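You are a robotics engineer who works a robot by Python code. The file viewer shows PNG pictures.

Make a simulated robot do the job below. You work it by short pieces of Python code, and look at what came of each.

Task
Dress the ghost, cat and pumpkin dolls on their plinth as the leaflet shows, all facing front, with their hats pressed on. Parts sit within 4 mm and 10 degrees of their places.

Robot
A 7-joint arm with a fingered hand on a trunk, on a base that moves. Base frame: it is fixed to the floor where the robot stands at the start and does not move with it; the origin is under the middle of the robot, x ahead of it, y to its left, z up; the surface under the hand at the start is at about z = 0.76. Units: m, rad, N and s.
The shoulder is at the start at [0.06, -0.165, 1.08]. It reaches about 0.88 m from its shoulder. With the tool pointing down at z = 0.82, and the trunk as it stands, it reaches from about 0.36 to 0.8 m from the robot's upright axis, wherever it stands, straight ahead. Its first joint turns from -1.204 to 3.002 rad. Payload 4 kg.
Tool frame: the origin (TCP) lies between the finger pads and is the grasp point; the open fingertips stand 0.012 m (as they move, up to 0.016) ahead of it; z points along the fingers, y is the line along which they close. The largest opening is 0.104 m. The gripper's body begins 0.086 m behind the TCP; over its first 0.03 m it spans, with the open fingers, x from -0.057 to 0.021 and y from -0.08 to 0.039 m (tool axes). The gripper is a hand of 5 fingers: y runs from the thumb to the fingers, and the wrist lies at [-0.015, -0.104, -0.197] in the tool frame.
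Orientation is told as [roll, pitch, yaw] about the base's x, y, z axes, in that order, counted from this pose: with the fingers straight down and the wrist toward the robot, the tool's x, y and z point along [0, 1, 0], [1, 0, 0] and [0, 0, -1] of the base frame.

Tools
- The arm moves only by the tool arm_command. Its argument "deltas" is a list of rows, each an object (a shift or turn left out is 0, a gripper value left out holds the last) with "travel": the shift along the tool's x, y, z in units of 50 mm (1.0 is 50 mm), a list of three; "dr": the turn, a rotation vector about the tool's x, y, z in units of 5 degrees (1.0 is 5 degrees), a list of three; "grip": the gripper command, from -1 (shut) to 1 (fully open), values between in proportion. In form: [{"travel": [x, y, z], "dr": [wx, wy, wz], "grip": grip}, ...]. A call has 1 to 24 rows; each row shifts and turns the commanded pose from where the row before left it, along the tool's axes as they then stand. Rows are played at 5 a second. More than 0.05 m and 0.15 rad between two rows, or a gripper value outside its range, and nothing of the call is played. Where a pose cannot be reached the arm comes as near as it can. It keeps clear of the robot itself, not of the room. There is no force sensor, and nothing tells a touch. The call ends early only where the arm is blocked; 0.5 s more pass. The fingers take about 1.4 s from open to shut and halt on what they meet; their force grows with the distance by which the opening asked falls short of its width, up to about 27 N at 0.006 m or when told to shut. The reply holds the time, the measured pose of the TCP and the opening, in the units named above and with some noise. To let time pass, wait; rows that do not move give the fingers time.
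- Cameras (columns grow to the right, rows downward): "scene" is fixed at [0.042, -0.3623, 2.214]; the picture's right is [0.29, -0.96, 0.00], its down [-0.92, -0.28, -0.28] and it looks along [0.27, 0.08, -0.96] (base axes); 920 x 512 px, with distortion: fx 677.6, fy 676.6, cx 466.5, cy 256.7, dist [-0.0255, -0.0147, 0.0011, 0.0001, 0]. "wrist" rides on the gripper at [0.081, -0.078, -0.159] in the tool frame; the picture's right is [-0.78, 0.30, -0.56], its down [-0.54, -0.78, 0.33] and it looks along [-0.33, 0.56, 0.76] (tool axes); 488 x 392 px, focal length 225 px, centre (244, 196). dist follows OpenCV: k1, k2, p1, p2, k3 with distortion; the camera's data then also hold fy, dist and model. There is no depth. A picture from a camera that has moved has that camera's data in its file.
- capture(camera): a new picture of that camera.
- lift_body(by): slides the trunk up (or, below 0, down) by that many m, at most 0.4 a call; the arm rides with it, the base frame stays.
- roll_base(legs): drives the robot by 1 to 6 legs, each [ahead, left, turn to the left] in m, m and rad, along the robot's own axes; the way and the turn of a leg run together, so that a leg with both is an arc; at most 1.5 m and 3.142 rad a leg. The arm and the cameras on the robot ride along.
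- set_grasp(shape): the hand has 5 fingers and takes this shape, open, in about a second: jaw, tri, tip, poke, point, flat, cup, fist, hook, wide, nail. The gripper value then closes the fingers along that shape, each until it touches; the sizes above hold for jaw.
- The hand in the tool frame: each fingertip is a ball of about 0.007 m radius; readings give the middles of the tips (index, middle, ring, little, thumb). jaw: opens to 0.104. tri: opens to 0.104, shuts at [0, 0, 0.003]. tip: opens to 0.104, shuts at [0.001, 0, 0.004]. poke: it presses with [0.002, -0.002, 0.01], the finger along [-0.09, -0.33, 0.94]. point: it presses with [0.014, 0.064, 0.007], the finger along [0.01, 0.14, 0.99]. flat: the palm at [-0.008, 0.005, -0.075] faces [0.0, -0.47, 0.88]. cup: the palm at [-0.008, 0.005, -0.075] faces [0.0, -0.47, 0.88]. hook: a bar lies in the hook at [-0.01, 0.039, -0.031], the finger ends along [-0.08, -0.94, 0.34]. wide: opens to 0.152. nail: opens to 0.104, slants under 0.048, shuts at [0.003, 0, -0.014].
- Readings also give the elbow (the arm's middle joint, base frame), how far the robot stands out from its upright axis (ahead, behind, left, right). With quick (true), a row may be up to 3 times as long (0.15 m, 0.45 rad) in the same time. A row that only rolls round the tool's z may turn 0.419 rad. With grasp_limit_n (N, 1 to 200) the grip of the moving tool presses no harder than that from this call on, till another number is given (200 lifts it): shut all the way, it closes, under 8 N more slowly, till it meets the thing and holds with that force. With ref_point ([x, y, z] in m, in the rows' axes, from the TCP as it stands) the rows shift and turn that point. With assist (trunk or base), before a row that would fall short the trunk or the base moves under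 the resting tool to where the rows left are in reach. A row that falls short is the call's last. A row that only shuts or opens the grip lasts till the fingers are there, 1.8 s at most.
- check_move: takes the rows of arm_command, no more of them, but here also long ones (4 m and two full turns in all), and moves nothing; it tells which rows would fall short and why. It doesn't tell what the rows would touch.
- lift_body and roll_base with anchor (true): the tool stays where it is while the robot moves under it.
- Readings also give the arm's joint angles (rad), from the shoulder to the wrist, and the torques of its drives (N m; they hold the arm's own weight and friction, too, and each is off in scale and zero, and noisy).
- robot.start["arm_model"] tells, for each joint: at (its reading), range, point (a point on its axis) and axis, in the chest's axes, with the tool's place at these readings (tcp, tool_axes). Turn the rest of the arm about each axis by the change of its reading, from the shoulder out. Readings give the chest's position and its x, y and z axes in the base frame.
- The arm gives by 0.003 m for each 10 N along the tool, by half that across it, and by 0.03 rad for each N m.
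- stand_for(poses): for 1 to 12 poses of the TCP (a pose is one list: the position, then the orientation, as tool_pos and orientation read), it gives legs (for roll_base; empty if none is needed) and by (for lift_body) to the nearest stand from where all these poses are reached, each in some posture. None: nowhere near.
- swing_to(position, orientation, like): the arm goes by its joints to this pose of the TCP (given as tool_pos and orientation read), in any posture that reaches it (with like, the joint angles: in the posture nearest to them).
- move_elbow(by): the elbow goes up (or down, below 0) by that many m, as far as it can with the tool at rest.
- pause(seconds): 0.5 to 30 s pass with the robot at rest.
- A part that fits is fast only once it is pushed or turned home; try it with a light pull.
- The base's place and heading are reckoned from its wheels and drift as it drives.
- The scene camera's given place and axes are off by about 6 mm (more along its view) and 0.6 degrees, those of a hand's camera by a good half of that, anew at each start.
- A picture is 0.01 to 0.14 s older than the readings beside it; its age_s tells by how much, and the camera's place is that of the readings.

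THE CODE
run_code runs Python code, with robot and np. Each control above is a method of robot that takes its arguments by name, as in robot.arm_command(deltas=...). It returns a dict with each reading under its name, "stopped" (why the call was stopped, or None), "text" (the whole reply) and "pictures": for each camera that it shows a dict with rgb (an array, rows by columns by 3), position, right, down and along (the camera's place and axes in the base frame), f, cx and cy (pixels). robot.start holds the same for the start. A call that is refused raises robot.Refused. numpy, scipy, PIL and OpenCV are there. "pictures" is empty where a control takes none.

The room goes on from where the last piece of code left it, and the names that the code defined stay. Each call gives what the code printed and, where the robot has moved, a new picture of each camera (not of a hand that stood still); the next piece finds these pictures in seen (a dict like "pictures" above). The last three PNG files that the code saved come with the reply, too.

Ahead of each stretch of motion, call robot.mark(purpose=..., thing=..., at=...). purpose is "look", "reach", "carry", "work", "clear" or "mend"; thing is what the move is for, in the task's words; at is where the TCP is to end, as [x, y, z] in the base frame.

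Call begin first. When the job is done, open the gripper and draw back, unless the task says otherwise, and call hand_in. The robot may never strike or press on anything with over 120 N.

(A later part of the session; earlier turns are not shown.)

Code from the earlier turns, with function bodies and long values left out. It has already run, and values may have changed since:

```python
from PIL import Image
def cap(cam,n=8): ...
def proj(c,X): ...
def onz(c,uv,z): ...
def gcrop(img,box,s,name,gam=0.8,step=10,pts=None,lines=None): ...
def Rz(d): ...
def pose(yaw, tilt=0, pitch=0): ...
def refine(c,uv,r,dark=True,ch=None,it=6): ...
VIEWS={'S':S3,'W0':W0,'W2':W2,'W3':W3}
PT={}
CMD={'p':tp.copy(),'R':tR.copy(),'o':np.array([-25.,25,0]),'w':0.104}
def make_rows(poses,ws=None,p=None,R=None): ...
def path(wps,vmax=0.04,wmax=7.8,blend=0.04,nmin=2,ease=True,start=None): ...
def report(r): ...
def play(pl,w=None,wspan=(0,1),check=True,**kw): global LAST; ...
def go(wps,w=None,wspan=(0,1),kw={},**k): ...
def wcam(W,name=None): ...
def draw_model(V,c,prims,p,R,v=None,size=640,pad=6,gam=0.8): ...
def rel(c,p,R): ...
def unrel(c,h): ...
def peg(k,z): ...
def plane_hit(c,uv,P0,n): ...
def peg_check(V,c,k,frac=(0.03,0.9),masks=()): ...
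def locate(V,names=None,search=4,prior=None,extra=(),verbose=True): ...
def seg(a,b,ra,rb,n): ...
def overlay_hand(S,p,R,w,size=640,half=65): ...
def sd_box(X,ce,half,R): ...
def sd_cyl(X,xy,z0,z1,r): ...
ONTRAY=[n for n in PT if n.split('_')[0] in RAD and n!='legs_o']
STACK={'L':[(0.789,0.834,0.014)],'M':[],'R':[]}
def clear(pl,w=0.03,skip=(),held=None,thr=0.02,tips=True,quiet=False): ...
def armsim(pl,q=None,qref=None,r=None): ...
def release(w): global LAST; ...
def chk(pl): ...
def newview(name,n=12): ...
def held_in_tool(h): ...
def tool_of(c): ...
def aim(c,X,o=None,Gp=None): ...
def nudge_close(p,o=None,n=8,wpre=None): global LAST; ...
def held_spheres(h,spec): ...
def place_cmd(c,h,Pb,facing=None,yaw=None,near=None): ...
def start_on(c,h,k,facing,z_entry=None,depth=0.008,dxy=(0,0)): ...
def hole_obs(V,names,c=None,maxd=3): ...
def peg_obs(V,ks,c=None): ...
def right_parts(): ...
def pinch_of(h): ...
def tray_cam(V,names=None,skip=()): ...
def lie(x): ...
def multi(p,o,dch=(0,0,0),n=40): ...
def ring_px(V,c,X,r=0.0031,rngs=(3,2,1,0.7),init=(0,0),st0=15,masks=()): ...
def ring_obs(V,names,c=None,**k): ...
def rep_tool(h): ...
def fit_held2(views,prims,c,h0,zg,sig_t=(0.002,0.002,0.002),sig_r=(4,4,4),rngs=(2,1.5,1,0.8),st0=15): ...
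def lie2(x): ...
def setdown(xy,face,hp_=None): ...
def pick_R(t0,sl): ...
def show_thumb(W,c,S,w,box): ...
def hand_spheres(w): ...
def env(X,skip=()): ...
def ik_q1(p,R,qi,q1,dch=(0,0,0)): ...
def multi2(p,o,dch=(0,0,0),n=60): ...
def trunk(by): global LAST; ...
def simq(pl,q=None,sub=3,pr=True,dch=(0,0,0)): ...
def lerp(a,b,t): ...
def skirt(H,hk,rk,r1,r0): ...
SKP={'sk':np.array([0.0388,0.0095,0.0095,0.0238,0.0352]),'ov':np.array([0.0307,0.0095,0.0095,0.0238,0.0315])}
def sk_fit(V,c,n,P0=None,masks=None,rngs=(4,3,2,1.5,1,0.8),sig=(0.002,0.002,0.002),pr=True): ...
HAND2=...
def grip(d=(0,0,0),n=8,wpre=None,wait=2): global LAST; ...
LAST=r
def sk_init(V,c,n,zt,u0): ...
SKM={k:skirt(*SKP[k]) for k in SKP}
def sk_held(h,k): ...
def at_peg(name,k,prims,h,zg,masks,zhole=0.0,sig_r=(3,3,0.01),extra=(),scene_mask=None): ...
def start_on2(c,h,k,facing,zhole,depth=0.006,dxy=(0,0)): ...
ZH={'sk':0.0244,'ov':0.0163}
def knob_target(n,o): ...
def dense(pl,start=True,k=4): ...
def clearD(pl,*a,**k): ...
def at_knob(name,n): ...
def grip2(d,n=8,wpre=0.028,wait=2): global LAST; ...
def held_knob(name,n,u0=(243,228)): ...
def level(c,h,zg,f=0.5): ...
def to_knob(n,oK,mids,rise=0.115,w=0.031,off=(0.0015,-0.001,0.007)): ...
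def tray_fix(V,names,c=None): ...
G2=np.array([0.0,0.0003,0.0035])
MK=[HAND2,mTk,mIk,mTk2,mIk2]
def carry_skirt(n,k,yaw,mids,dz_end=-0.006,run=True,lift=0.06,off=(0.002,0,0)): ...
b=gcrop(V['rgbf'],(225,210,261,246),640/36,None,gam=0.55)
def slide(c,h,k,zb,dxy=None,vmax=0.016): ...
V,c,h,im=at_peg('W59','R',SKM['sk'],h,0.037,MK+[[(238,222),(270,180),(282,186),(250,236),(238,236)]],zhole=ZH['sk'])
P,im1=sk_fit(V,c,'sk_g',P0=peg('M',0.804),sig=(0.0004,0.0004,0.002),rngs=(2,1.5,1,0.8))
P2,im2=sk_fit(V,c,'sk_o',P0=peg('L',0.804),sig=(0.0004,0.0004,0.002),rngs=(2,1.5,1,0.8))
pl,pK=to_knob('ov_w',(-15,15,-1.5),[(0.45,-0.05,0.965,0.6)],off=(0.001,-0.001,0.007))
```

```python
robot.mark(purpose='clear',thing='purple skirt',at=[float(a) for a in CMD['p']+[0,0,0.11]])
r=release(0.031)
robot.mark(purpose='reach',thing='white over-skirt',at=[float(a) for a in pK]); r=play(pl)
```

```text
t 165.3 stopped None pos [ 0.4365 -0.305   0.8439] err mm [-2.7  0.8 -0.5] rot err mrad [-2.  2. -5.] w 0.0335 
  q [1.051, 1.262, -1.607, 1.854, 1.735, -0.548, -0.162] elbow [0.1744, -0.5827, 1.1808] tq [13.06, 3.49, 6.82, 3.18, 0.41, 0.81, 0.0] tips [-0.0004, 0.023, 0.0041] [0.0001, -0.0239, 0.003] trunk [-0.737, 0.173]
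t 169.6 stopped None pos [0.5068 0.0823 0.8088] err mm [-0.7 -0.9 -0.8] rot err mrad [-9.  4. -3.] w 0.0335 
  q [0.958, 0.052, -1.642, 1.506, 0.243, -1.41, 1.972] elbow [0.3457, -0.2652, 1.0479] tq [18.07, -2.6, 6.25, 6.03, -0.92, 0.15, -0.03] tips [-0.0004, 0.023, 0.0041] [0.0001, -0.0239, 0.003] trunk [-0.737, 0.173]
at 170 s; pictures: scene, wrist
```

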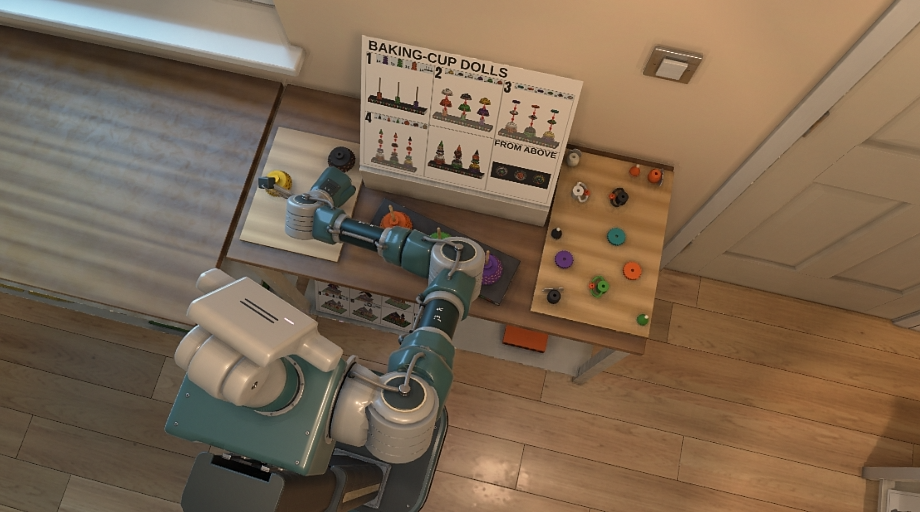

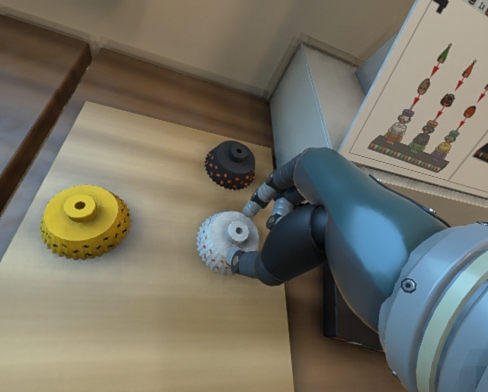

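```python
V,c,P,d,im=at_knob('W60','ov_w'); Image.fromarray(im).save('a.png')
c2,x=locate(V,extra=[(PT['ov_w'],proj(c,P+[0,0,SKP['ov'][0]]),0.2)]); pt,Rt=tool_of(c2); print('by landmarks',((PT['ov_w']-pt-Rt@G2)*1e3).round(2))
```

```text
ov_w shift [-1.52  0.87  3.02] sd [0.21 0.15 0.47] res 0.29
at [0.5063 0.0872 0.8037] knob top rel pinch [ 0.32  3.53 -0.6 ] along/across [-0.61  3.49 -0.6 ] tool-cmd [-2.1 -0.2 -1.9]
located by 8 corr [-0.4 -0.9 -0.1 -1.5  0.1 -1.3] res px 0.054
by landmarks [ 1.61  2.53 -3.62]
at 170 s; pictures: a.png
```

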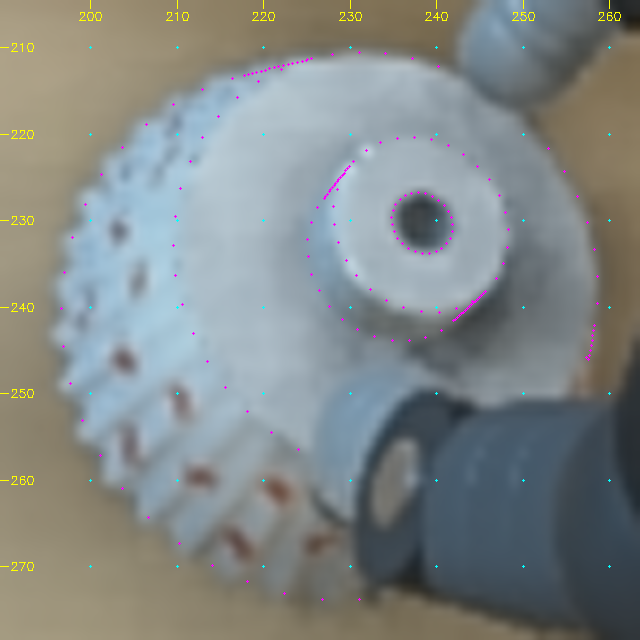

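```python
def step(d,w=None):
    p0=CMD['p'].copy(); d=np.array(d,float); return play([(p0+d*[0.9,0.9,0.6],CMD['o']),(p0+d,CMD['o'])],w=w)
r=step([0.0008,0.0025,-0.0051])
```

```text
t 170.3 stopped None pos [0.5072 0.0846 0.8021] err mm [-1.1 -1.1 -2.4] rot err mrad [-9.  4. -3.] w 0.0335 
  q [0.951, 0.042, -1.644, 1.482, 0.236, -1.398, 1.972] elbow [0.3463, -0.262, 1.0428] tq [18.15, -2.6, 6.03, 6.04, -0.98, 0.07, 0.04] tips [-0.0004, 0.023, 0.0041] [0.0001, -0.0239, 0.003] trunk [-0.737, 0.173]
at 170 s; pictures: scene, wrist
```

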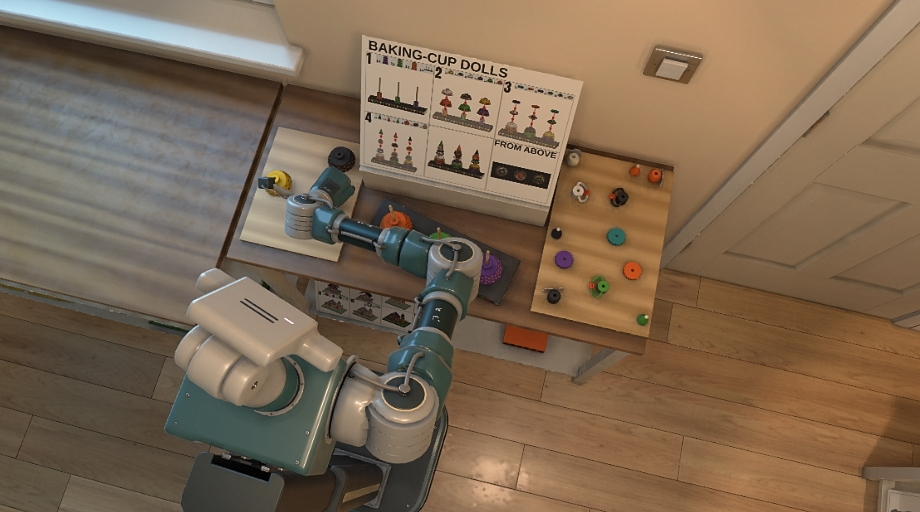

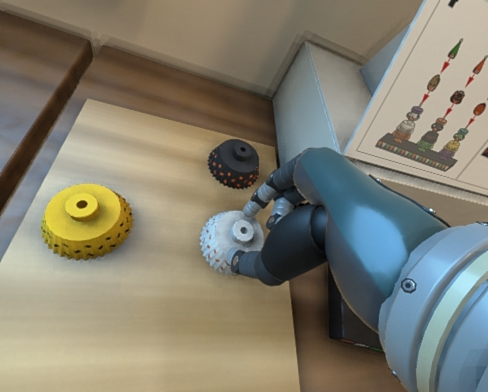

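```python
def at_hole(name,n,others=(),names=None,dark=True,rad=4.0,z=None):
    V=newview(name); c=wcam(V)
    u=refine(V,proj(c,PT[n]),rad+1,dark); u=refine(V,u,rad,dark); u=ring_px(V,c,onz(c,u,PT[n][2]),rngs=(1.5,1,0.7))
    ex=[(PT[n],u,0.3)]+ring_obs(V,others,c)
    c,x=locate(V,names=names,extra=ex); X=onz(c,u,PT[n][2]); pt,Rt=tool_of(c); d=X-pt-Rt@G2
    print('hole px',u.round(1),'at',X,'rel pinch',(d*1e3).round(2),'along/across',(d@Rz(CMD['o'][0])*1e3).round(2),'tool-cmd',((pt-CMD['p'])*1e3).round(1))
    return V,c,X,d
V,c,X,d=at_hole('W61','ov_w',['ov_y'])
Image.fromarray(draw_model(V,c,SKM['ov'],X-[0,0,SKP['ov'][0]],np.eye(3))).save('a.png')
```

```text
located by 8 corr [-0.6  0.  -0.7 -0.4 -0.4  0.4] res px 0.078
hole px [243.4 229.9] at [0.5071 0.0847 0.8007] rel pinch [ 0.57 -0.5   1.52] along/across [ 0.68 -0.34  1.52] tool-cmd [-2.4 -1.2 -1.9]
at 170 s; pictures: a.png
```

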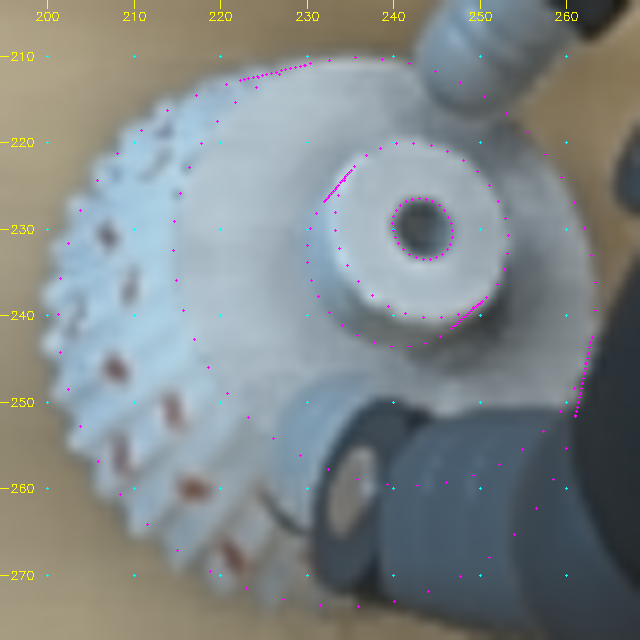

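```python
r=grip(n=5); print('tip gap',round(r['fingertips'][0][1]-r['fingertips'][4][1]-0.014,4))
```

```text
t 172.0 stopped None pos [0.507  0.0847 0.8026] err mm [-1.3 -1.  -1.9] rot err mrad [-9.  6. -3.] w 0.0227 
  q [0.951, 0.044, -1.642, 1.484, 0.237, -1.398, 1.97] elbow [0.3463, -0.262, 1.0428] tq [18.04, -2.85, 5.74, 5.09, -0.81, -0.07, -0.01] tips [0.0009, 0.0166, 0.0039] [0.0001, -0.0201, 0.0034] trunk [-0.737, 0.173]
tip gap 0.0227
at 172 s; pictures: scene, wrist
```

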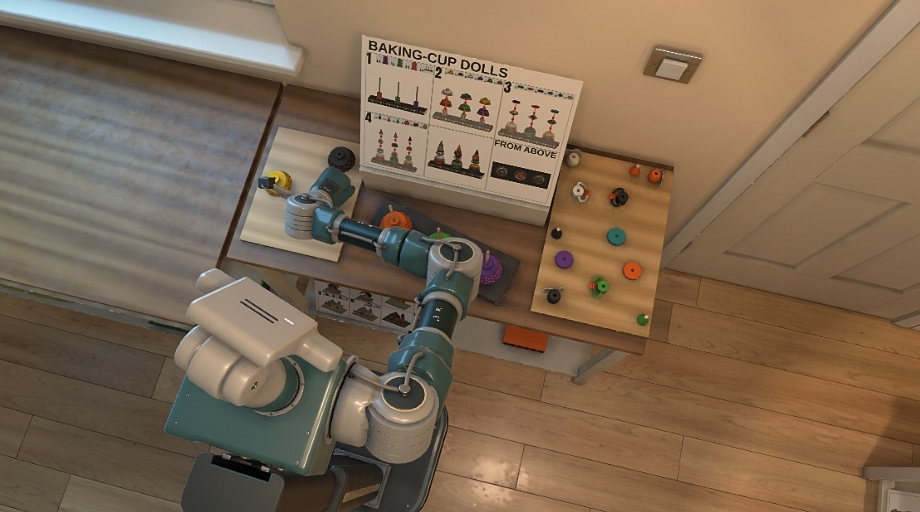

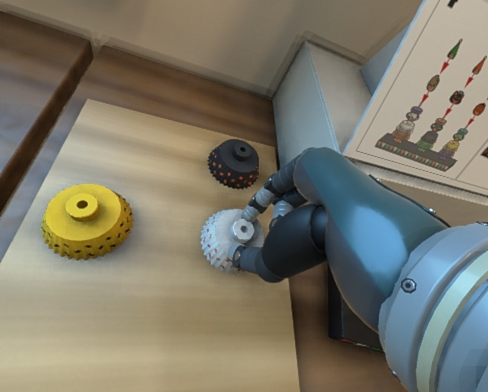

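```python
SKP['ov'][4]=0.0323; SKM['ov']=skirt(*SKP['ov'])
def held_hole(name,n,zg,u0=(243,229),draw=None):
    """held pose from the hole alone: upright, top at its known height"""
    V=newview(name); c,x=locate(V,extra=[(PT[m],u,0.25) for m,u in []]) if False else (wcam(V),0)
    return V,c
V=newview('W62'); c=unrel_cam=None
c61,_=locate(VIEWS['W61'],extra=[(PT['ov_w'],np.array([243.4,229.9]),0.3)],verbose=False)
c,x=locate(V,extra=ring_obs(V,['ov_y']))
def hold_by_hole(V,c,ztop,H,u0=(243,229),face=0):
    u=refine(V,np.array(u0,float),5.0,True); u=refine(V,u,4.0,True); u=ring_px(V,c,onz(c,u,ztop),rngs=(1.5,1,0.7)); X=onz(c,u,ztop); print('hole px',u.round(1),X)
    h=rel(c,X-[0,0,H],Rz(face)); rep_tool(h); return h
h=hold_by_hole(V,c,0.8007,SKP['ov'][0])
Image.fromarray(draw_model(V,c,SKM['ov'],*unrel(c,h))).save('a.png')
ONTRAY.remove('ov_w'); pl=carry_skirt('ov_w','L',-18,[(0.49,0.03,0.012,0.6)],run=False,off=(0.001,-0.001,0)); chk(pl)
```

```text
located by 7 corr [-1.  -0.9 -0.2 -0.2 -0.6 -0.4] res px 0.081
hole px [243.7 228.6] [0.5083 0.0844 0.8007]
axis point nearest the pinch [-0.3  2.2 -0. ] at height 29.7 axis in tool [ 0.2507  0.0221 -0.9678] side axis in tool [ 0.9346 -0.266   0.236 ]
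11 [array([0.009, 0.059, 0.013]), array([0.004, 0.023, 0.013]), array([ 0.   ,  0.   , -0.001]), array([ 0.   ,  0.   , -0.014])]
clearance mm: [(6, 'pegL', 'held', 40)]
[ 1.08  0.58 -1.44  2.22  0.45 -1.67  1.9 ]
11 rows: every row is in reach
at 172 s; pictures: scene, wrist, a.png
```

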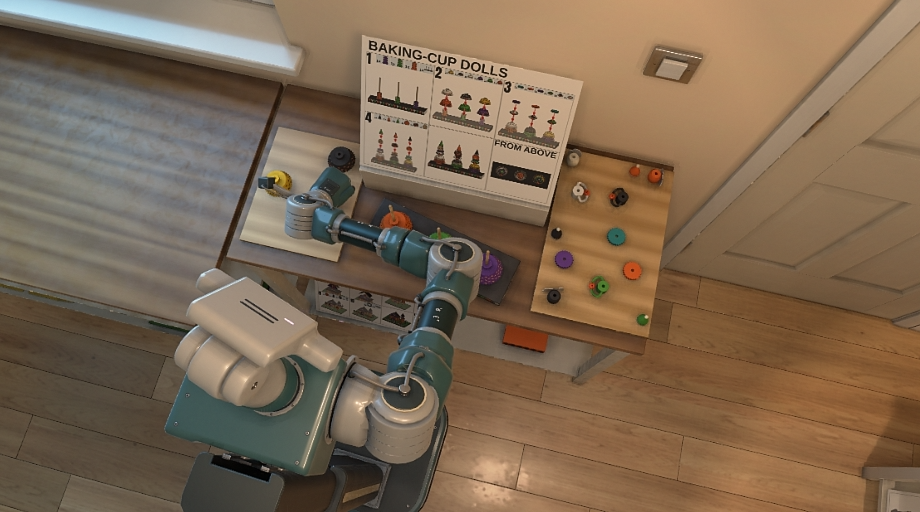

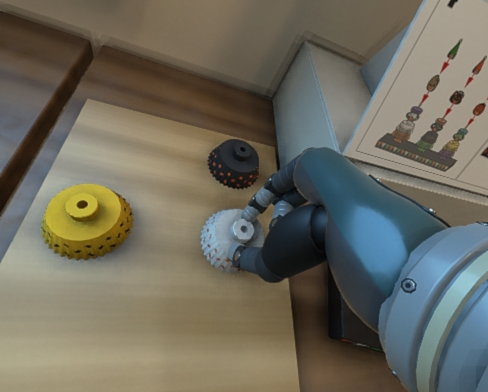

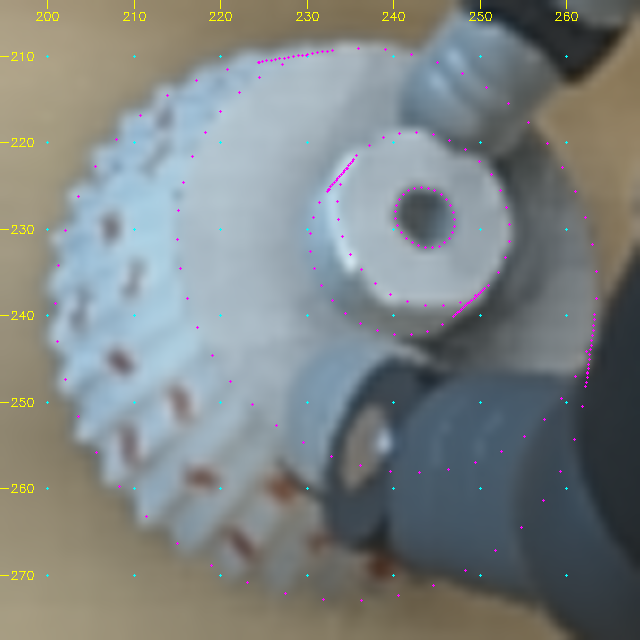

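```python
def thumb_up(dp=2.2,dz=0.0,n=5):
    global LAST
    tipI=np.array([0.0005,0.017,0.0039]); o1=CMD['o']+[0,0,dp]; p1=CMD['p']+CMD['R']@tipI-pose(*o1)@tipI+[0,0,dz]
    rows=make_rows([(p1,pose(*o1))])+[{},{'grip':-1},{},{}]
    r=robot.arm_command(deltas=rows,grasp_limit_n=n); LAST=r; CMD.update(p=p1,o=o1,R=pose(*o1),w=0.0); report(r); print('tip gap',round(r['fingertips'][0][1]-r['fingertips'][4][1]-0.014,4)); return r
r=thumb_up(2.2,0.0001)
```

```text
t 173.1 stopped None pos [0.5087 0.085  0.8035] err mm [ 0.3 -0.5 -1.7] rot err mrad [-3.  3. -1.] w 0.0219 
  q [0.965, 0.051, -1.637, 1.48, 0.286, -1.37, 1.958] elbow [0.348, -0.2633, 1.0481] tq [18.33, -3.03, 6.18, 5.32, -0.86, 0.04, 0.01] tips [0.0004, 0.0149, 0.0031] [0.0008, -0.0171, 0.0017] trunk [-0.737, 0.173]
tip gap 0.018
at 173 s; pictures: scene, wrist
```

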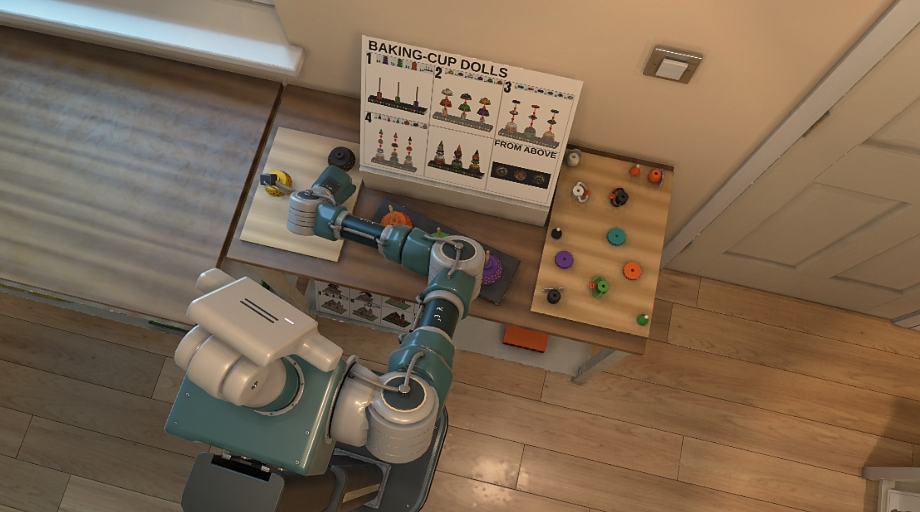

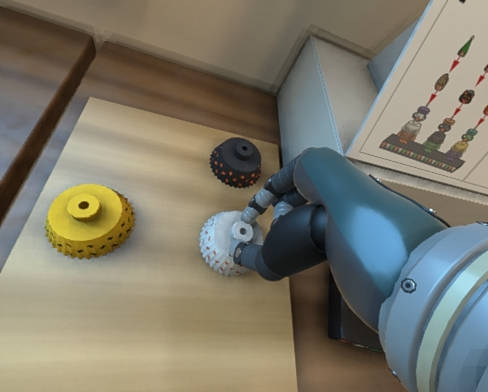

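```python
V=newview('W63'); c,x=locate(V,extra=ring_obs(V,['ov_y']))
h=hold_by_hole(V,c,0.8007,SKP['ov'][0])
Image.fromarray(draw_model(V,c,SKM['ov'],*unrel(c,h))).save('a.png')
```

```text
located by 5 corr [ 0.5 -1.4 -0.8  0.1  0.1  2.3] res px 0.135
hole px [242.7 230.9] [0.5068 0.0854 0.8007]
axis point nearest the pinch [-0.2  0.  -0. ] at height 30.0 axis in tool [ 0.2564 -0.015  -0.9665] side axis in tool [ 0.933  -0.2574  0.2515]
at 173 s; pictures: a.png
```

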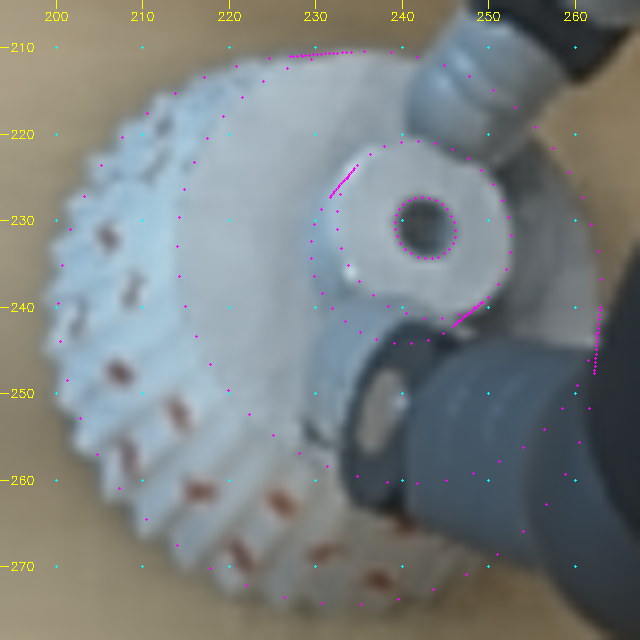

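```python
robot.mark(purpose='carry',thing='white over-skirt',at=[float(a) for a in peg('L',0.857)])
r=play([(CMD['p']+[0,0,z],CMD['o']) for z in (0.0005,0.001,0.0015,0.003,0.008,0.016,0.022)]); print('tip gap',round(r['fingertips'][0][1]-r['fingertips'][4][1]-0.014,4))
```

```text
t 175.0 stopped None pos [0.5078 0.0848 0.826 ] err mm [-0.6 -0.7 -1.2] rot err mrad [-3.  3. -1.] w 0.0219 
  q [0.986, 0.059, -1.609, 1.529, 0.307, -1.417, 1.941] elbow [0.3521, -0.2665, 1.0501] tq [18.65, -3.13, 6.27, 4.98, -0.84, 0.21, 0.03] tips [0.0004, 0.0149, 0.0031] [0.0008, -0.0171, 0.0017] trunk [-0.737, 0.173]
tip gap 0.018
at 175 s; pictures: scene, wrist
```

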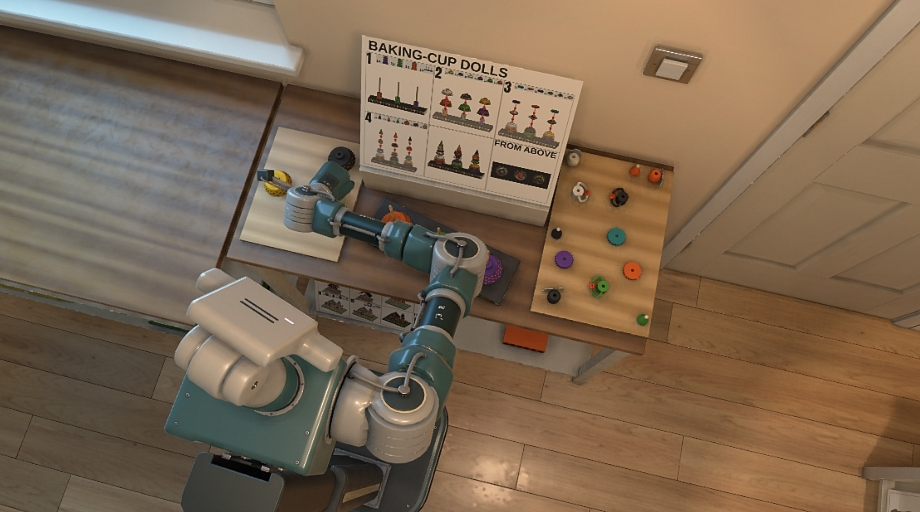

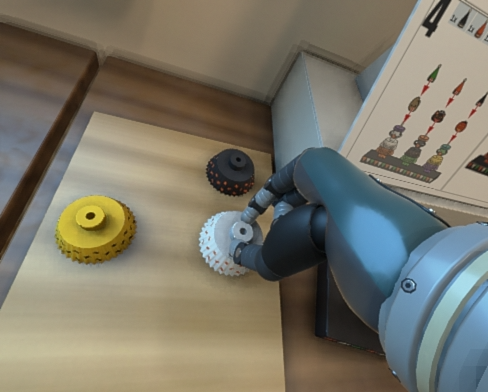

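```python
V=newview('W64'); c=wcam(V)
h,im=fit_held2([(V,c,MK)],SKM['ov'],c,h,0.029,sig_t=(0.001,0.001,0.0005),sig_r=(3,3,0.01)); rep_tool(h)
Image.fromarray(np.hstack([im,gcrop(V['rgbf'],(215,200,275,260),640/60,None,gam=1.3)[:640]])).save('a.png')
```

```text
held shift mm [-0.23  0.57  0.77] rot deg [0.86 0.59 0.  ] sd [0.23 0.17 0.56] [0.49 0.3  0.01] res 0.22
  axis [ 0.0098 -0.0147  0.9998] facing -0.1 bottom [0.5069 0.0867 0.7921]
axis point nearest the pinch [ 0.3 -0.3  0.1] at height 29.2 axis in tool [ 0.245  -0.0011 -0.9695] side axis in tool [ 0.9368 -0.2575  0.237 ]
at 175 s; pictures: a.png
```

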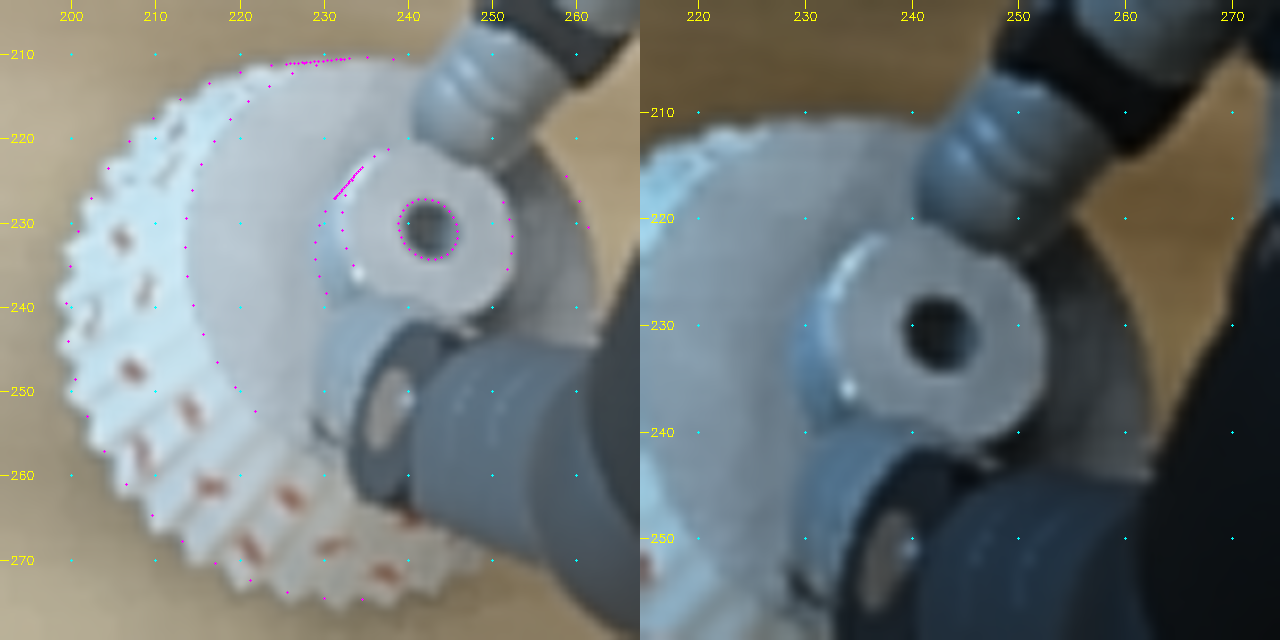

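```python
pl=carry_skirt('ov_w','L',-18,[(0.49,0.03,0.012,0.6)],run=False,off=(0.001,-0.001,0),lift=0.04,dz_end=-0.002)
r=play(pl,grasp_limit_n=6); print('tip gap',round(r['fingertips'][0][1]-r['fingertips'][4][1]-0.014,4))
```

```text
10 [array([0.008, 0.056, 0.013]), array([0.003, 0.023, 0.013]), array([0.   , 0.   , 0.002]), array([ 0.  ,  0.  , -0.01])]
clearance mm: [(9, 'pegL', 'held', 36)]
[ 1.1   0.59 -1.42  2.21  0.5  -1.66  1.88]
t 177.5 stopped None pos [ 0.4726 -0.0899  0.957 ] err mm [-0.7  0.5 -0.2] rot err mrad [-9.  7. -4.] w 0.0193 
  q [1.108, 0.564, -1.429, 2.197, 0.504, -1.686, 1.888] elbow [0.3381, -0.4312, 1.1122] tq [18.07, -0.04, 6.54, 4.23, -0.8, 0.01, 0.03] tips [-0.0004, 0.0144, 0.0039] [-0.0002, -0.0163, 0.0021] trunk [-0.737, 0.173]
tip gap 0.0167
at 178 s; pictures: scene, wrist
```

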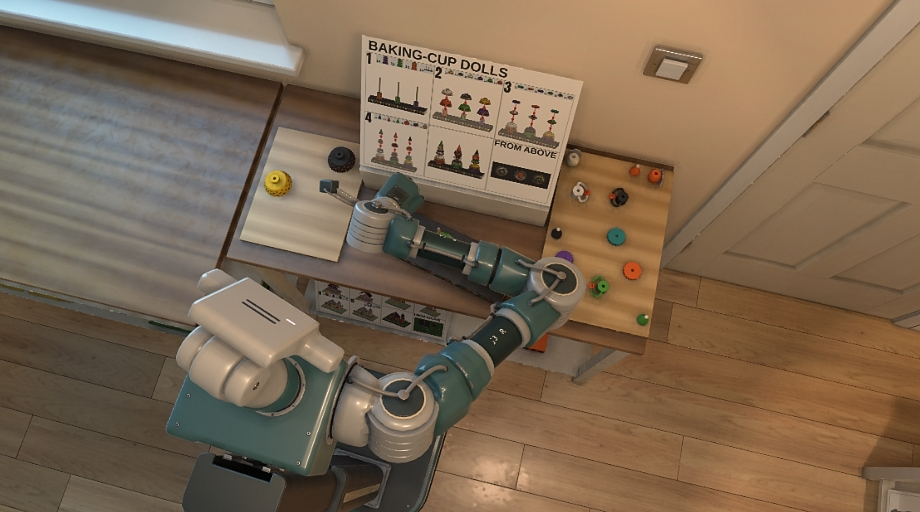

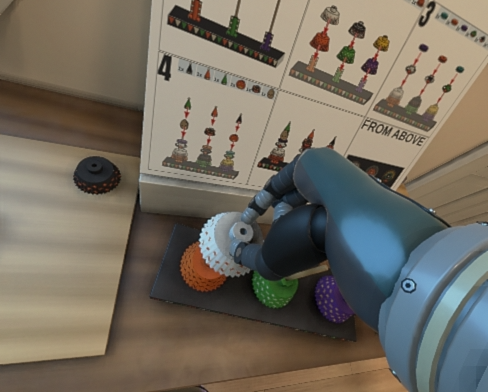

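```python
V,c,h,im=at_peg('W65','L',SKM['ov'],h,0.029,MK,zhole=ZH['ov'])
Image.fromarray(im).save('a.png')
```

```text
located by 28 corr [-0.3 -1.  -1.  -2.4  0.6 -0.3] res px 0.026
pegs seen 0 tool minus cmd [-1.6  0.6 -1.2] [-8.  8. -5.]
held shift mm [-0.35  0.08  0.64] rot deg [ 1.66  2.19 -0.  ] sd [0.23 0.19 0.58] [0.42 0.3  0.01] res 0.2
  axis [ 0.0464 -0.0215  0.9987] facing -3.3 bottom [ 0.4702 -0.088   0.9241]
axis point nearest the pinch [ 0.3 -0.7  0. ] at height 28.6 axis in tool [ 0.2296  0.0442 -0.9723] side axis in tool [ 0.943  -0.2574  0.211 ]
hole entry minus peg top [-1.6  -0.06 13.78]
at 178 s; pictures: a.png
```

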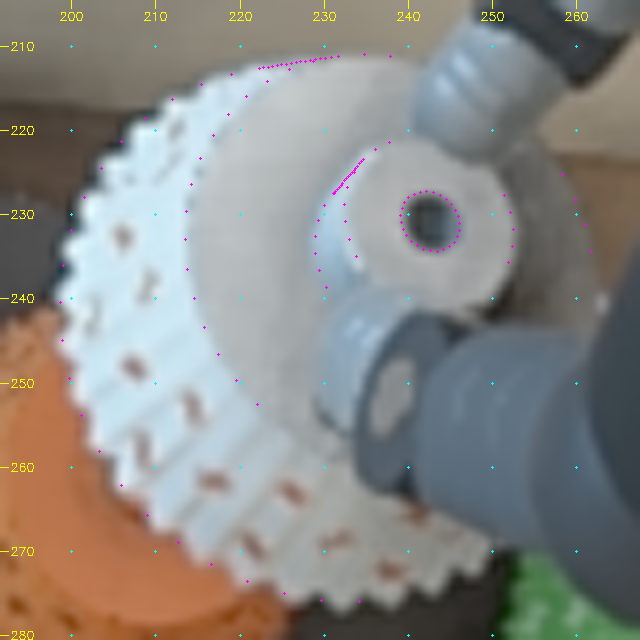

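```python
r=start_on2(c,level(c,h,0.029,0.3),'L',None,ZH['ov'],depth=0.008,dxy=(-0.0003,0))
```

```text
move [  0.6   0.4 -13.7] [ 0.5 -0.3 -2.1]
t 178.9 stopped None pos [ 0.4729 -0.0894  0.9345] err mm [-1.   0.6 -1. ] rot err mrad [-3.  5. -4.] w 0.0167 
  q [1.068, 0.562, -1.478, 2.182, 0.403, -1.662, 1.904] elbow [0.3315, -0.4309, 1.0973] tq [16.65, 0.64, 6.15, 4.38, -0.97, 0.07, 0.02] tips [-0.0004, 0.0144, 0.0039] [0.0001, -0.0174, 0.0032] trunk [-0.737, 0.173]
at 179 s; pictures: scene, wrist
```

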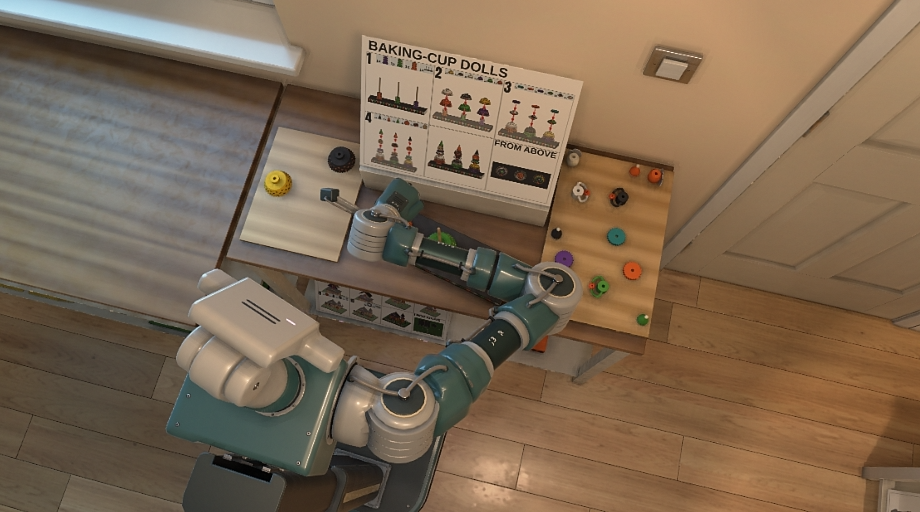

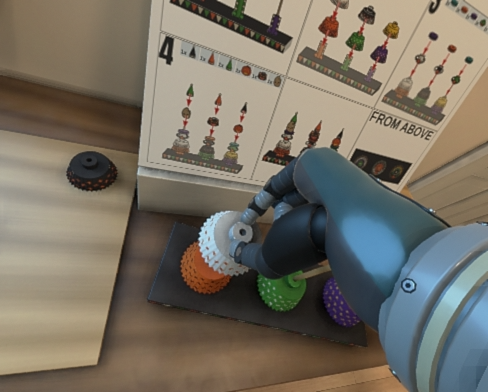

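```python
V,c,h,im=at_peg('W66','L',SKM['ov'],h,0.029,MK,zhole=ZH['ov'])
b=gcrop(V['rgbf'],(225,210,261,246),640/36,None,gam=0.9)
Image.fromarray(np.hstack([im,b[:640]])).save('a.png')
```

```text
located by 29 corr [-0.5 -0.4 -0.6 -1.1  0.5 -0. ] res px 0.031
pegs seen 0 tool minus cmd [-2.   0.2 -1.4] [-3.  7. -5.]
held shift mm [-0.41  0.23 -0.46] rot deg [ 0.16 -3.67 -0.  ] sd [0.26 0.2  0.59] [0.52 0.31 0.01] res 0.21
  axis [-0.0517 -0.0139  0.9986] facing -3.3 bottom [ 0.473  -0.0881  0.9017]
axis point nearest the pinch [ 0.4 -1.2  0.1] at height 29.0 axis in tool [ 0.2077 -0.0157 -0.9781] side axis in tool [ 0.9442 -0.2581  0.2046]
hole entry minus peg top [-0.49 -0.03 -8.62]
at 179 s; pictures: a.png
```

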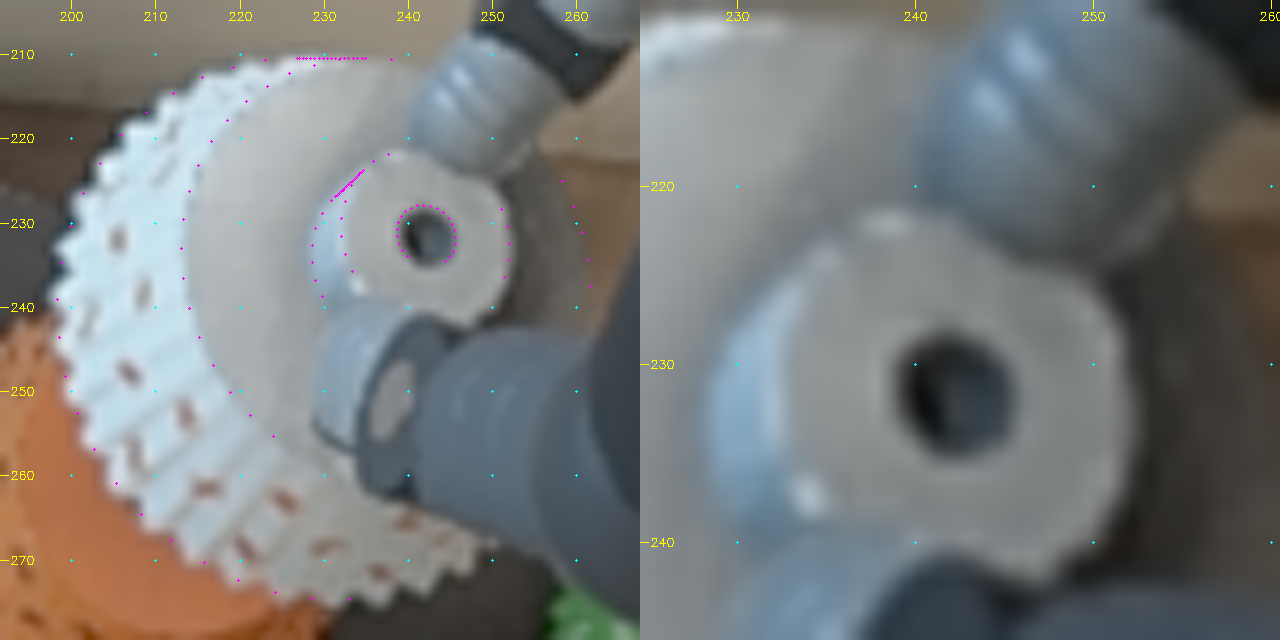

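```python
r=step([0.0007,0.0001,-0.010])
V=cap('wrist',6); Image.fromarray(gcrop(V['rgbf'],(215,200,275,260),10,None,gam=0.8)).save('a.png')
```

```text
t 180.0 stopped None pos [ 0.4731 -0.0884  0.925 ] err mm [-1.5  1.5 -0.5] rot err mrad [-3.  5. -4.] w 0.0166 
  q [1.052, 0.56, -1.489, 2.164, 0.38, -1.642, 1.904] elbow [0.3291, -0.4307, 1.0936] tq [17.76, 0.25, 6.54, 4.5, -1.02, 0.08, 0.03] tips [-0.0004, 0.0144, 0.0039] [0.0001, -0.0174, 0.0032] trunk [-0.737, 0.173]
at 180 s; pictures: scene, wrist, a.png
```

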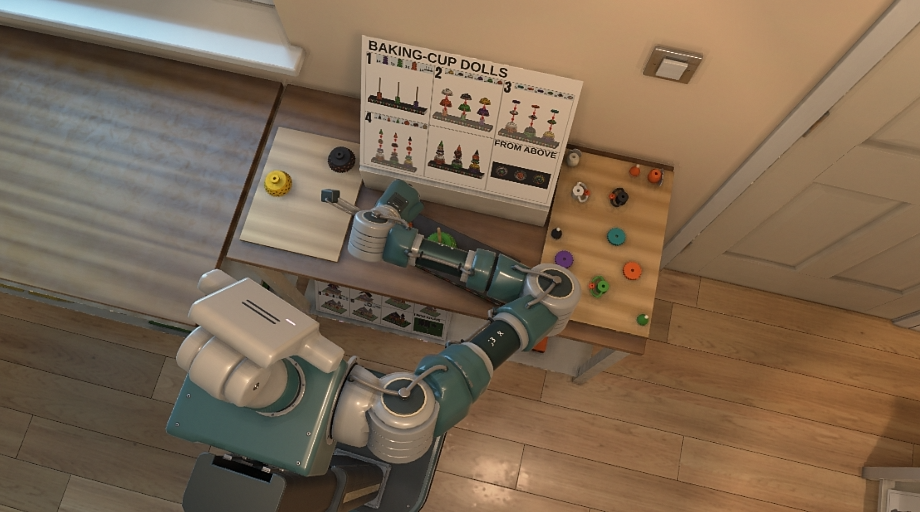

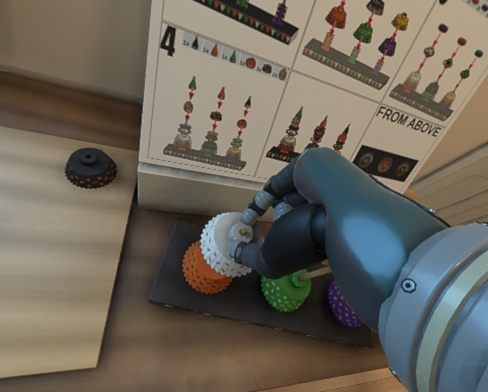

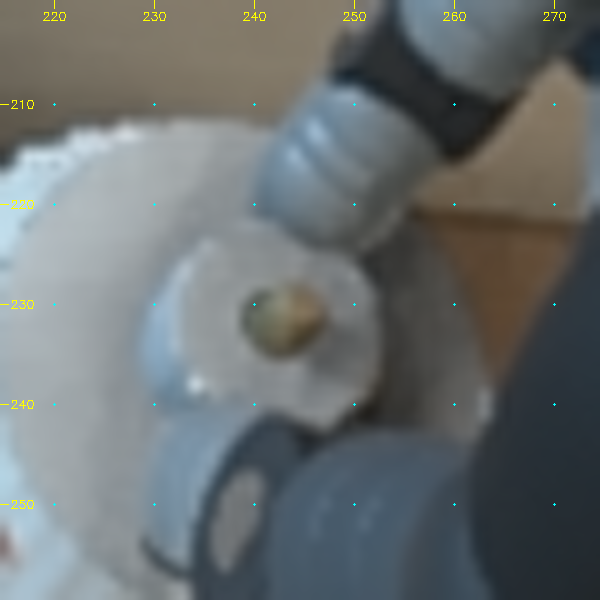

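```python
r=go([(CMD['p']+[0.0003,0,-0.065],CMD['o'])],vmax=0.015)
```

```text
t 181.6 stopped None pos [ 0.4735 -0.0897  0.8604] err mm [-1.4  0.2 -0.1] rot err mrad [-3.  5. -4.] w 0.0167 
  q [0.967, 0.557, -1.585, 2.058, 0.248, -1.517, 1.953] elbow [0.318, -0.4292, 1.071] tq [17.0, 0.14, 6.42, 5.88, -0.95, -0.02, -0.01] tips [-0.0004, 0.0144, 0.0039] [0.0006, -0.0168, 0.003] trunk [-0.737, 0.173]
at 182 s; pictures: scene, wrist
```

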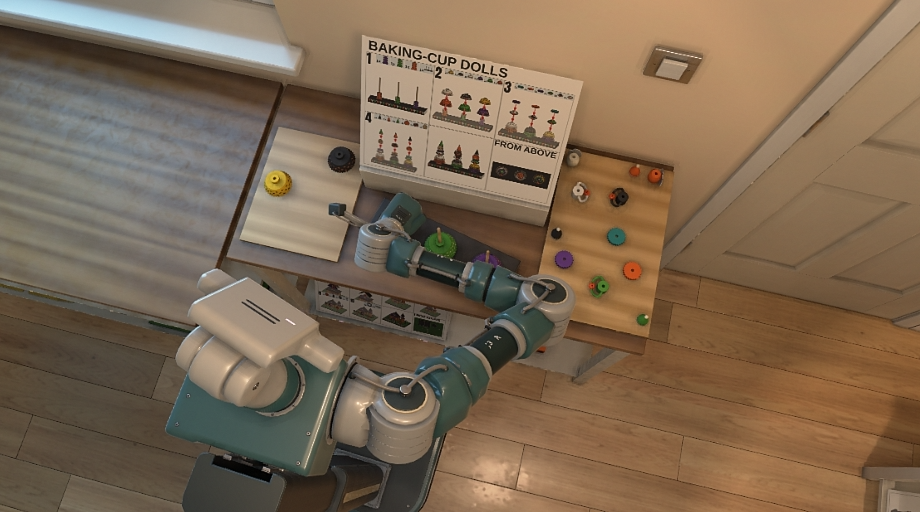

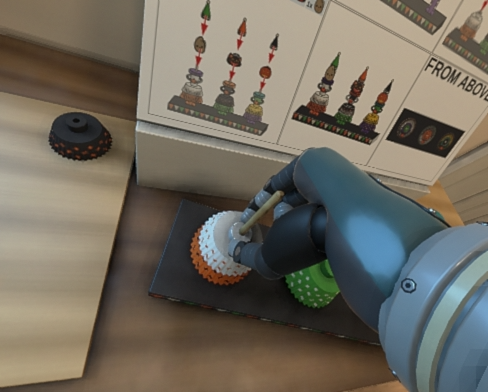

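```python
mPeg=[(236,226),(262,180),(276,186),(250,236),(238,236)]
V,c,h,im=at_peg('W67','L',SKM['ov'],h,0.029,MK+[mPeg],zhole=ZH['ov'])
Image.fromarray(im).save('a.png')
for o in [(-45,10,0),(-40,8,0),(-50,10,0),(-30,5,0),(-20,3,0),(-55,12,0)]:
    p=knob_target('ov_k',o); print(o,clear([(p+[0,0,z],o) for z in (0,0.02,0.04,0.06,0.08,0.12)],0.031,skip=('ov_k','table'),thr=0.03,quiet=True)[:2],multi(p,o,n=30))
```

```text
located by 19 corr [ 0.5 -0.1 -0.3 -0.1 -0.7  0.9] res px 0.066
pegs seen 0 tool minus cmd [-2.2  0.1 -1.2] [-3.  6. -6.]
held shift mm [ 0.28  0.75 -0.31] rot deg [-3.09  0.    0.  ] sd [0.25 0.19 0.58] [0.45 0.38 0.01] res 0.18
  axis [-0.0519  0.0406  0.9978] facing -3.2 bottom [ 0.4741 -0.0889  0.8266]
axis point nearest the pinch [ 1.1 -1.2  0.3] at height 29.3 axis in tool [ 0.2573 -0.0326 -0.9658] side axis in tool [ 0.931  -0.2595  0.2568]
hole entry minus peg top [  0.67   0.04 -83.68]
(-45, 10, 0) [(-1, 'leaflet', 'curl', 0), (3, 'box', 'curl', 0)] [(np.float64(0.06), [1.21, -0.34, -1.94, 0.76, -2.32, 1.35, -0.9]), (np.float64(0.09), [1.0, -0.31, -1.49, 0.76, 0.34, -1.46, 2.06])]
(-40, 8, 0) [(-1, 'leaflet', 'curl', 0), (3, 'box', 'curl', 0)] [(np.float64(0.08), [1.22, -0.33, -1.94, 0.78, -2.32, 1.32, -0.98]), (np.float64(0.11), [1.01, -0.3, -1.51, 0.78, 0.36, -1.44, 1.98])]
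(-50, 10, 0) [(2, 'leaflet', 'curl', 0), (6, 'box', 'curl', 0)] [(np.float64(0.04), [1.01, -0.36, -1.48, 0.67, 0.35, -1.48, 2.12])]
(-30, 5, 0) [(0, 'leaflet', 'curl', 1), (4, 'box', 'curl', 0)] [(np.float64(0.11), [1.24, -0.29, -1.95, 0.84, -2.32, 1.26, -1.13]), (np.float64(0.15), [1.02, -0.25, -1.52, 0.84, 0.38, -1.39, 1.82])]
(-20, 3, 0) [(2, 'leaflet', 'palm', 1), (6, 'box', 'curl', 0)] [(np.float64(0.16), [1.26, -0.25, -1.96, 0.91, -2.34, 1.19, -1.26]), (np.float64(0.19), [1.01, -0.21, -1.49, 0.91, 0.35, -1.33, 1.65])]
(-55, 12, 0) [(6, 'leaflet', 'curl', 0), (7, 'box', 'curl', 0)] []
at 182 s; pictures: a.png
```

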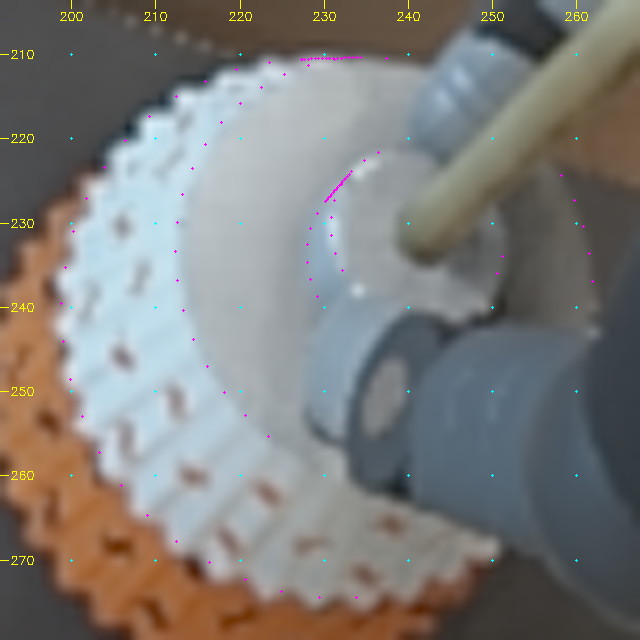

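```python
STACK['L']=[(0.784,0.804,0.014),(0.804,0.826,0.035),(0.826,0.8475,0.032),(0.8475,0.857,0.0095)]
r=play([(CMD['p']+[0.0005,-0.0004,-0.0015],CMD['o'])])
robot.mark(purpose='clear',thing='white over-skirt',at=[float(a) for a in CMD['p']+[0,0,0.10]])
r=release(0.031)
pl,pK=to_knob('ov_k',(0,-2,0.7),[(0.50,0.05,0.96,0.8),(0.58,0.098,0.915,1.0)],off=(0.0015,0.001,0.007))
for p,o in pl: print(p.round(3),o.round(0))
```

```text
t 182.1 stopped None pos [ 0.4745 -0.0897  0.8588] err mm [-0.9  0.6 -0.2] rot err mrad [-3.  5. -4.] w 0.0166 
  q [0.965, 0.557, -1.585, 2.054, 0.246, -1.513, 1.951] elbow [0.3163, -0.4276, 1.0686] tq [16.36, 0.32, 6.14, 4.78, -1.12, 0.03, 0.02] tips [-0.0004, 0.0144, 0.0039] [-0.0003, -0.0164, 0.003] trunk [-0.737, 0.173]
t 183.6 stopped None pos [ 0.4749 -0.0899  0.8586] err mm [-0.5  0.4 -0.4] rot err mrad [-3.  5. -4.] w 0.0309 
  q [0.965, 0.557, -1.585, 2.054, 0.244, -1.513, 1.953] elbow [0.3163, -0.4276, 1.0686] tq [16.47, 0.14, 6.18, 5.73, -0.91, 0.02, 0.01] tips [0.0002, 0.0221, 0.0037] [-0.0008, -0.0243, 0.0035] trunk [-0.737, 0.173]
clearance mm: [(0, 'dollL', 'ttip', 0), (5, 'ov_k', 'ttip', 52), (6, 'pegL', 'curl', 0), (14, 'leaflet', 'palm', 41), (19, 'box', 'curl', 48)]
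13 rows: every row is in reach
[ 1.1  -0.14 -1.62  0.99  0.51 -1.19  1.38]
[ 0.475 -0.09   0.88 ] [-17.  14.  -2.]
[ 0.475 -0.09   0.921] [-17.  14.  -2.]
[ 0.478 -0.077  0.956] [-16.  13.  -2.]
[ 0.485 -0.037  0.959] [-12.   9.  -1.]
[0.492 0.004 0.959] [-8.  5. -1.]
[0.502 0.043 0.958] [-4.  2.  0.]
[0.53  0.068 0.943] [-2. -0.  0.]
[0.562 0.087 0.925] [-1. -1.  1.]
[0.588 0.096 0.896] [-0. -2.  1.]
[0.601 0.092 0.857] [ 0. -2.  1.]
[0.603 0.091 0.824] [ 0. -2.  1.]
[0.603 0.091 0.814] [ 0. -2.  1.]
[0.603 0.091 0.81 ] [ 0. -2.  1.]
at 184 s; pictures: scene, wrist
```

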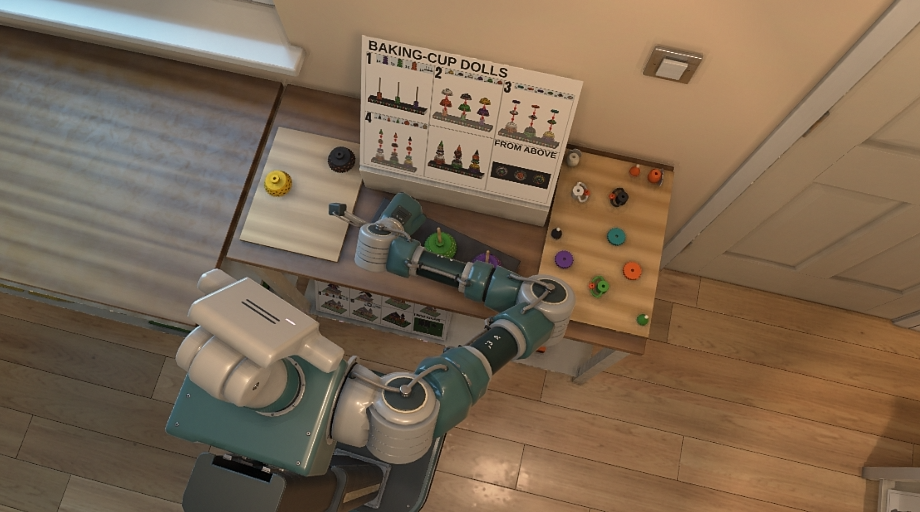

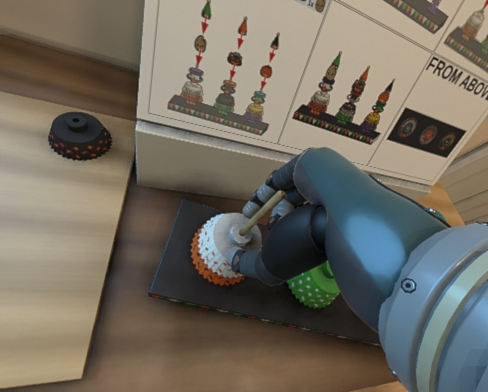

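```python
V=newview('W68'); c,x=locate(V); P,im=sk_fit(V,c,'ov_w',P0=peg('L',0.825),masks=[HAND2,mPeg],sig=(0.0004,0.0004,0.002),rngs=(2,1.5,1,0.8)); print(P)
robot.mark(purpose='reach',thing='black over-skirt',at=[float(a) for a in pK]); r=play(pl)
```

```text
located by 19 corr [-0.4 -0.1  0.4 -0.8 -0.4 -1.1] res px 0.064
ov_w shift [-0.24  0.34  0.18] sd [0.18 0.15 0.41] res 0.2
[ 0.4724 -0.0879  0.8252]
t 187.2 stopped None pos [0.6022 0.0921 0.8085] err mm [-1.   1.  -1.2] rot err mrad [-6.  4. -0.] w 0.0308 
  q [1.103, -0.15, -1.625, 0.981, 0.518, -1.19, 1.381] elbow [0.3658, -0.1956, 1.0875] tq [22.57, -3.01, 5.58, 4.04, -0.71, 0.18, -0.01] tips [0.0002, 0.0221, 0.0037] [-0.0008, -0.0243, 0.0035] trunk [-0.737, 0.173]
at 187 s; pictures: scene, wrist
```

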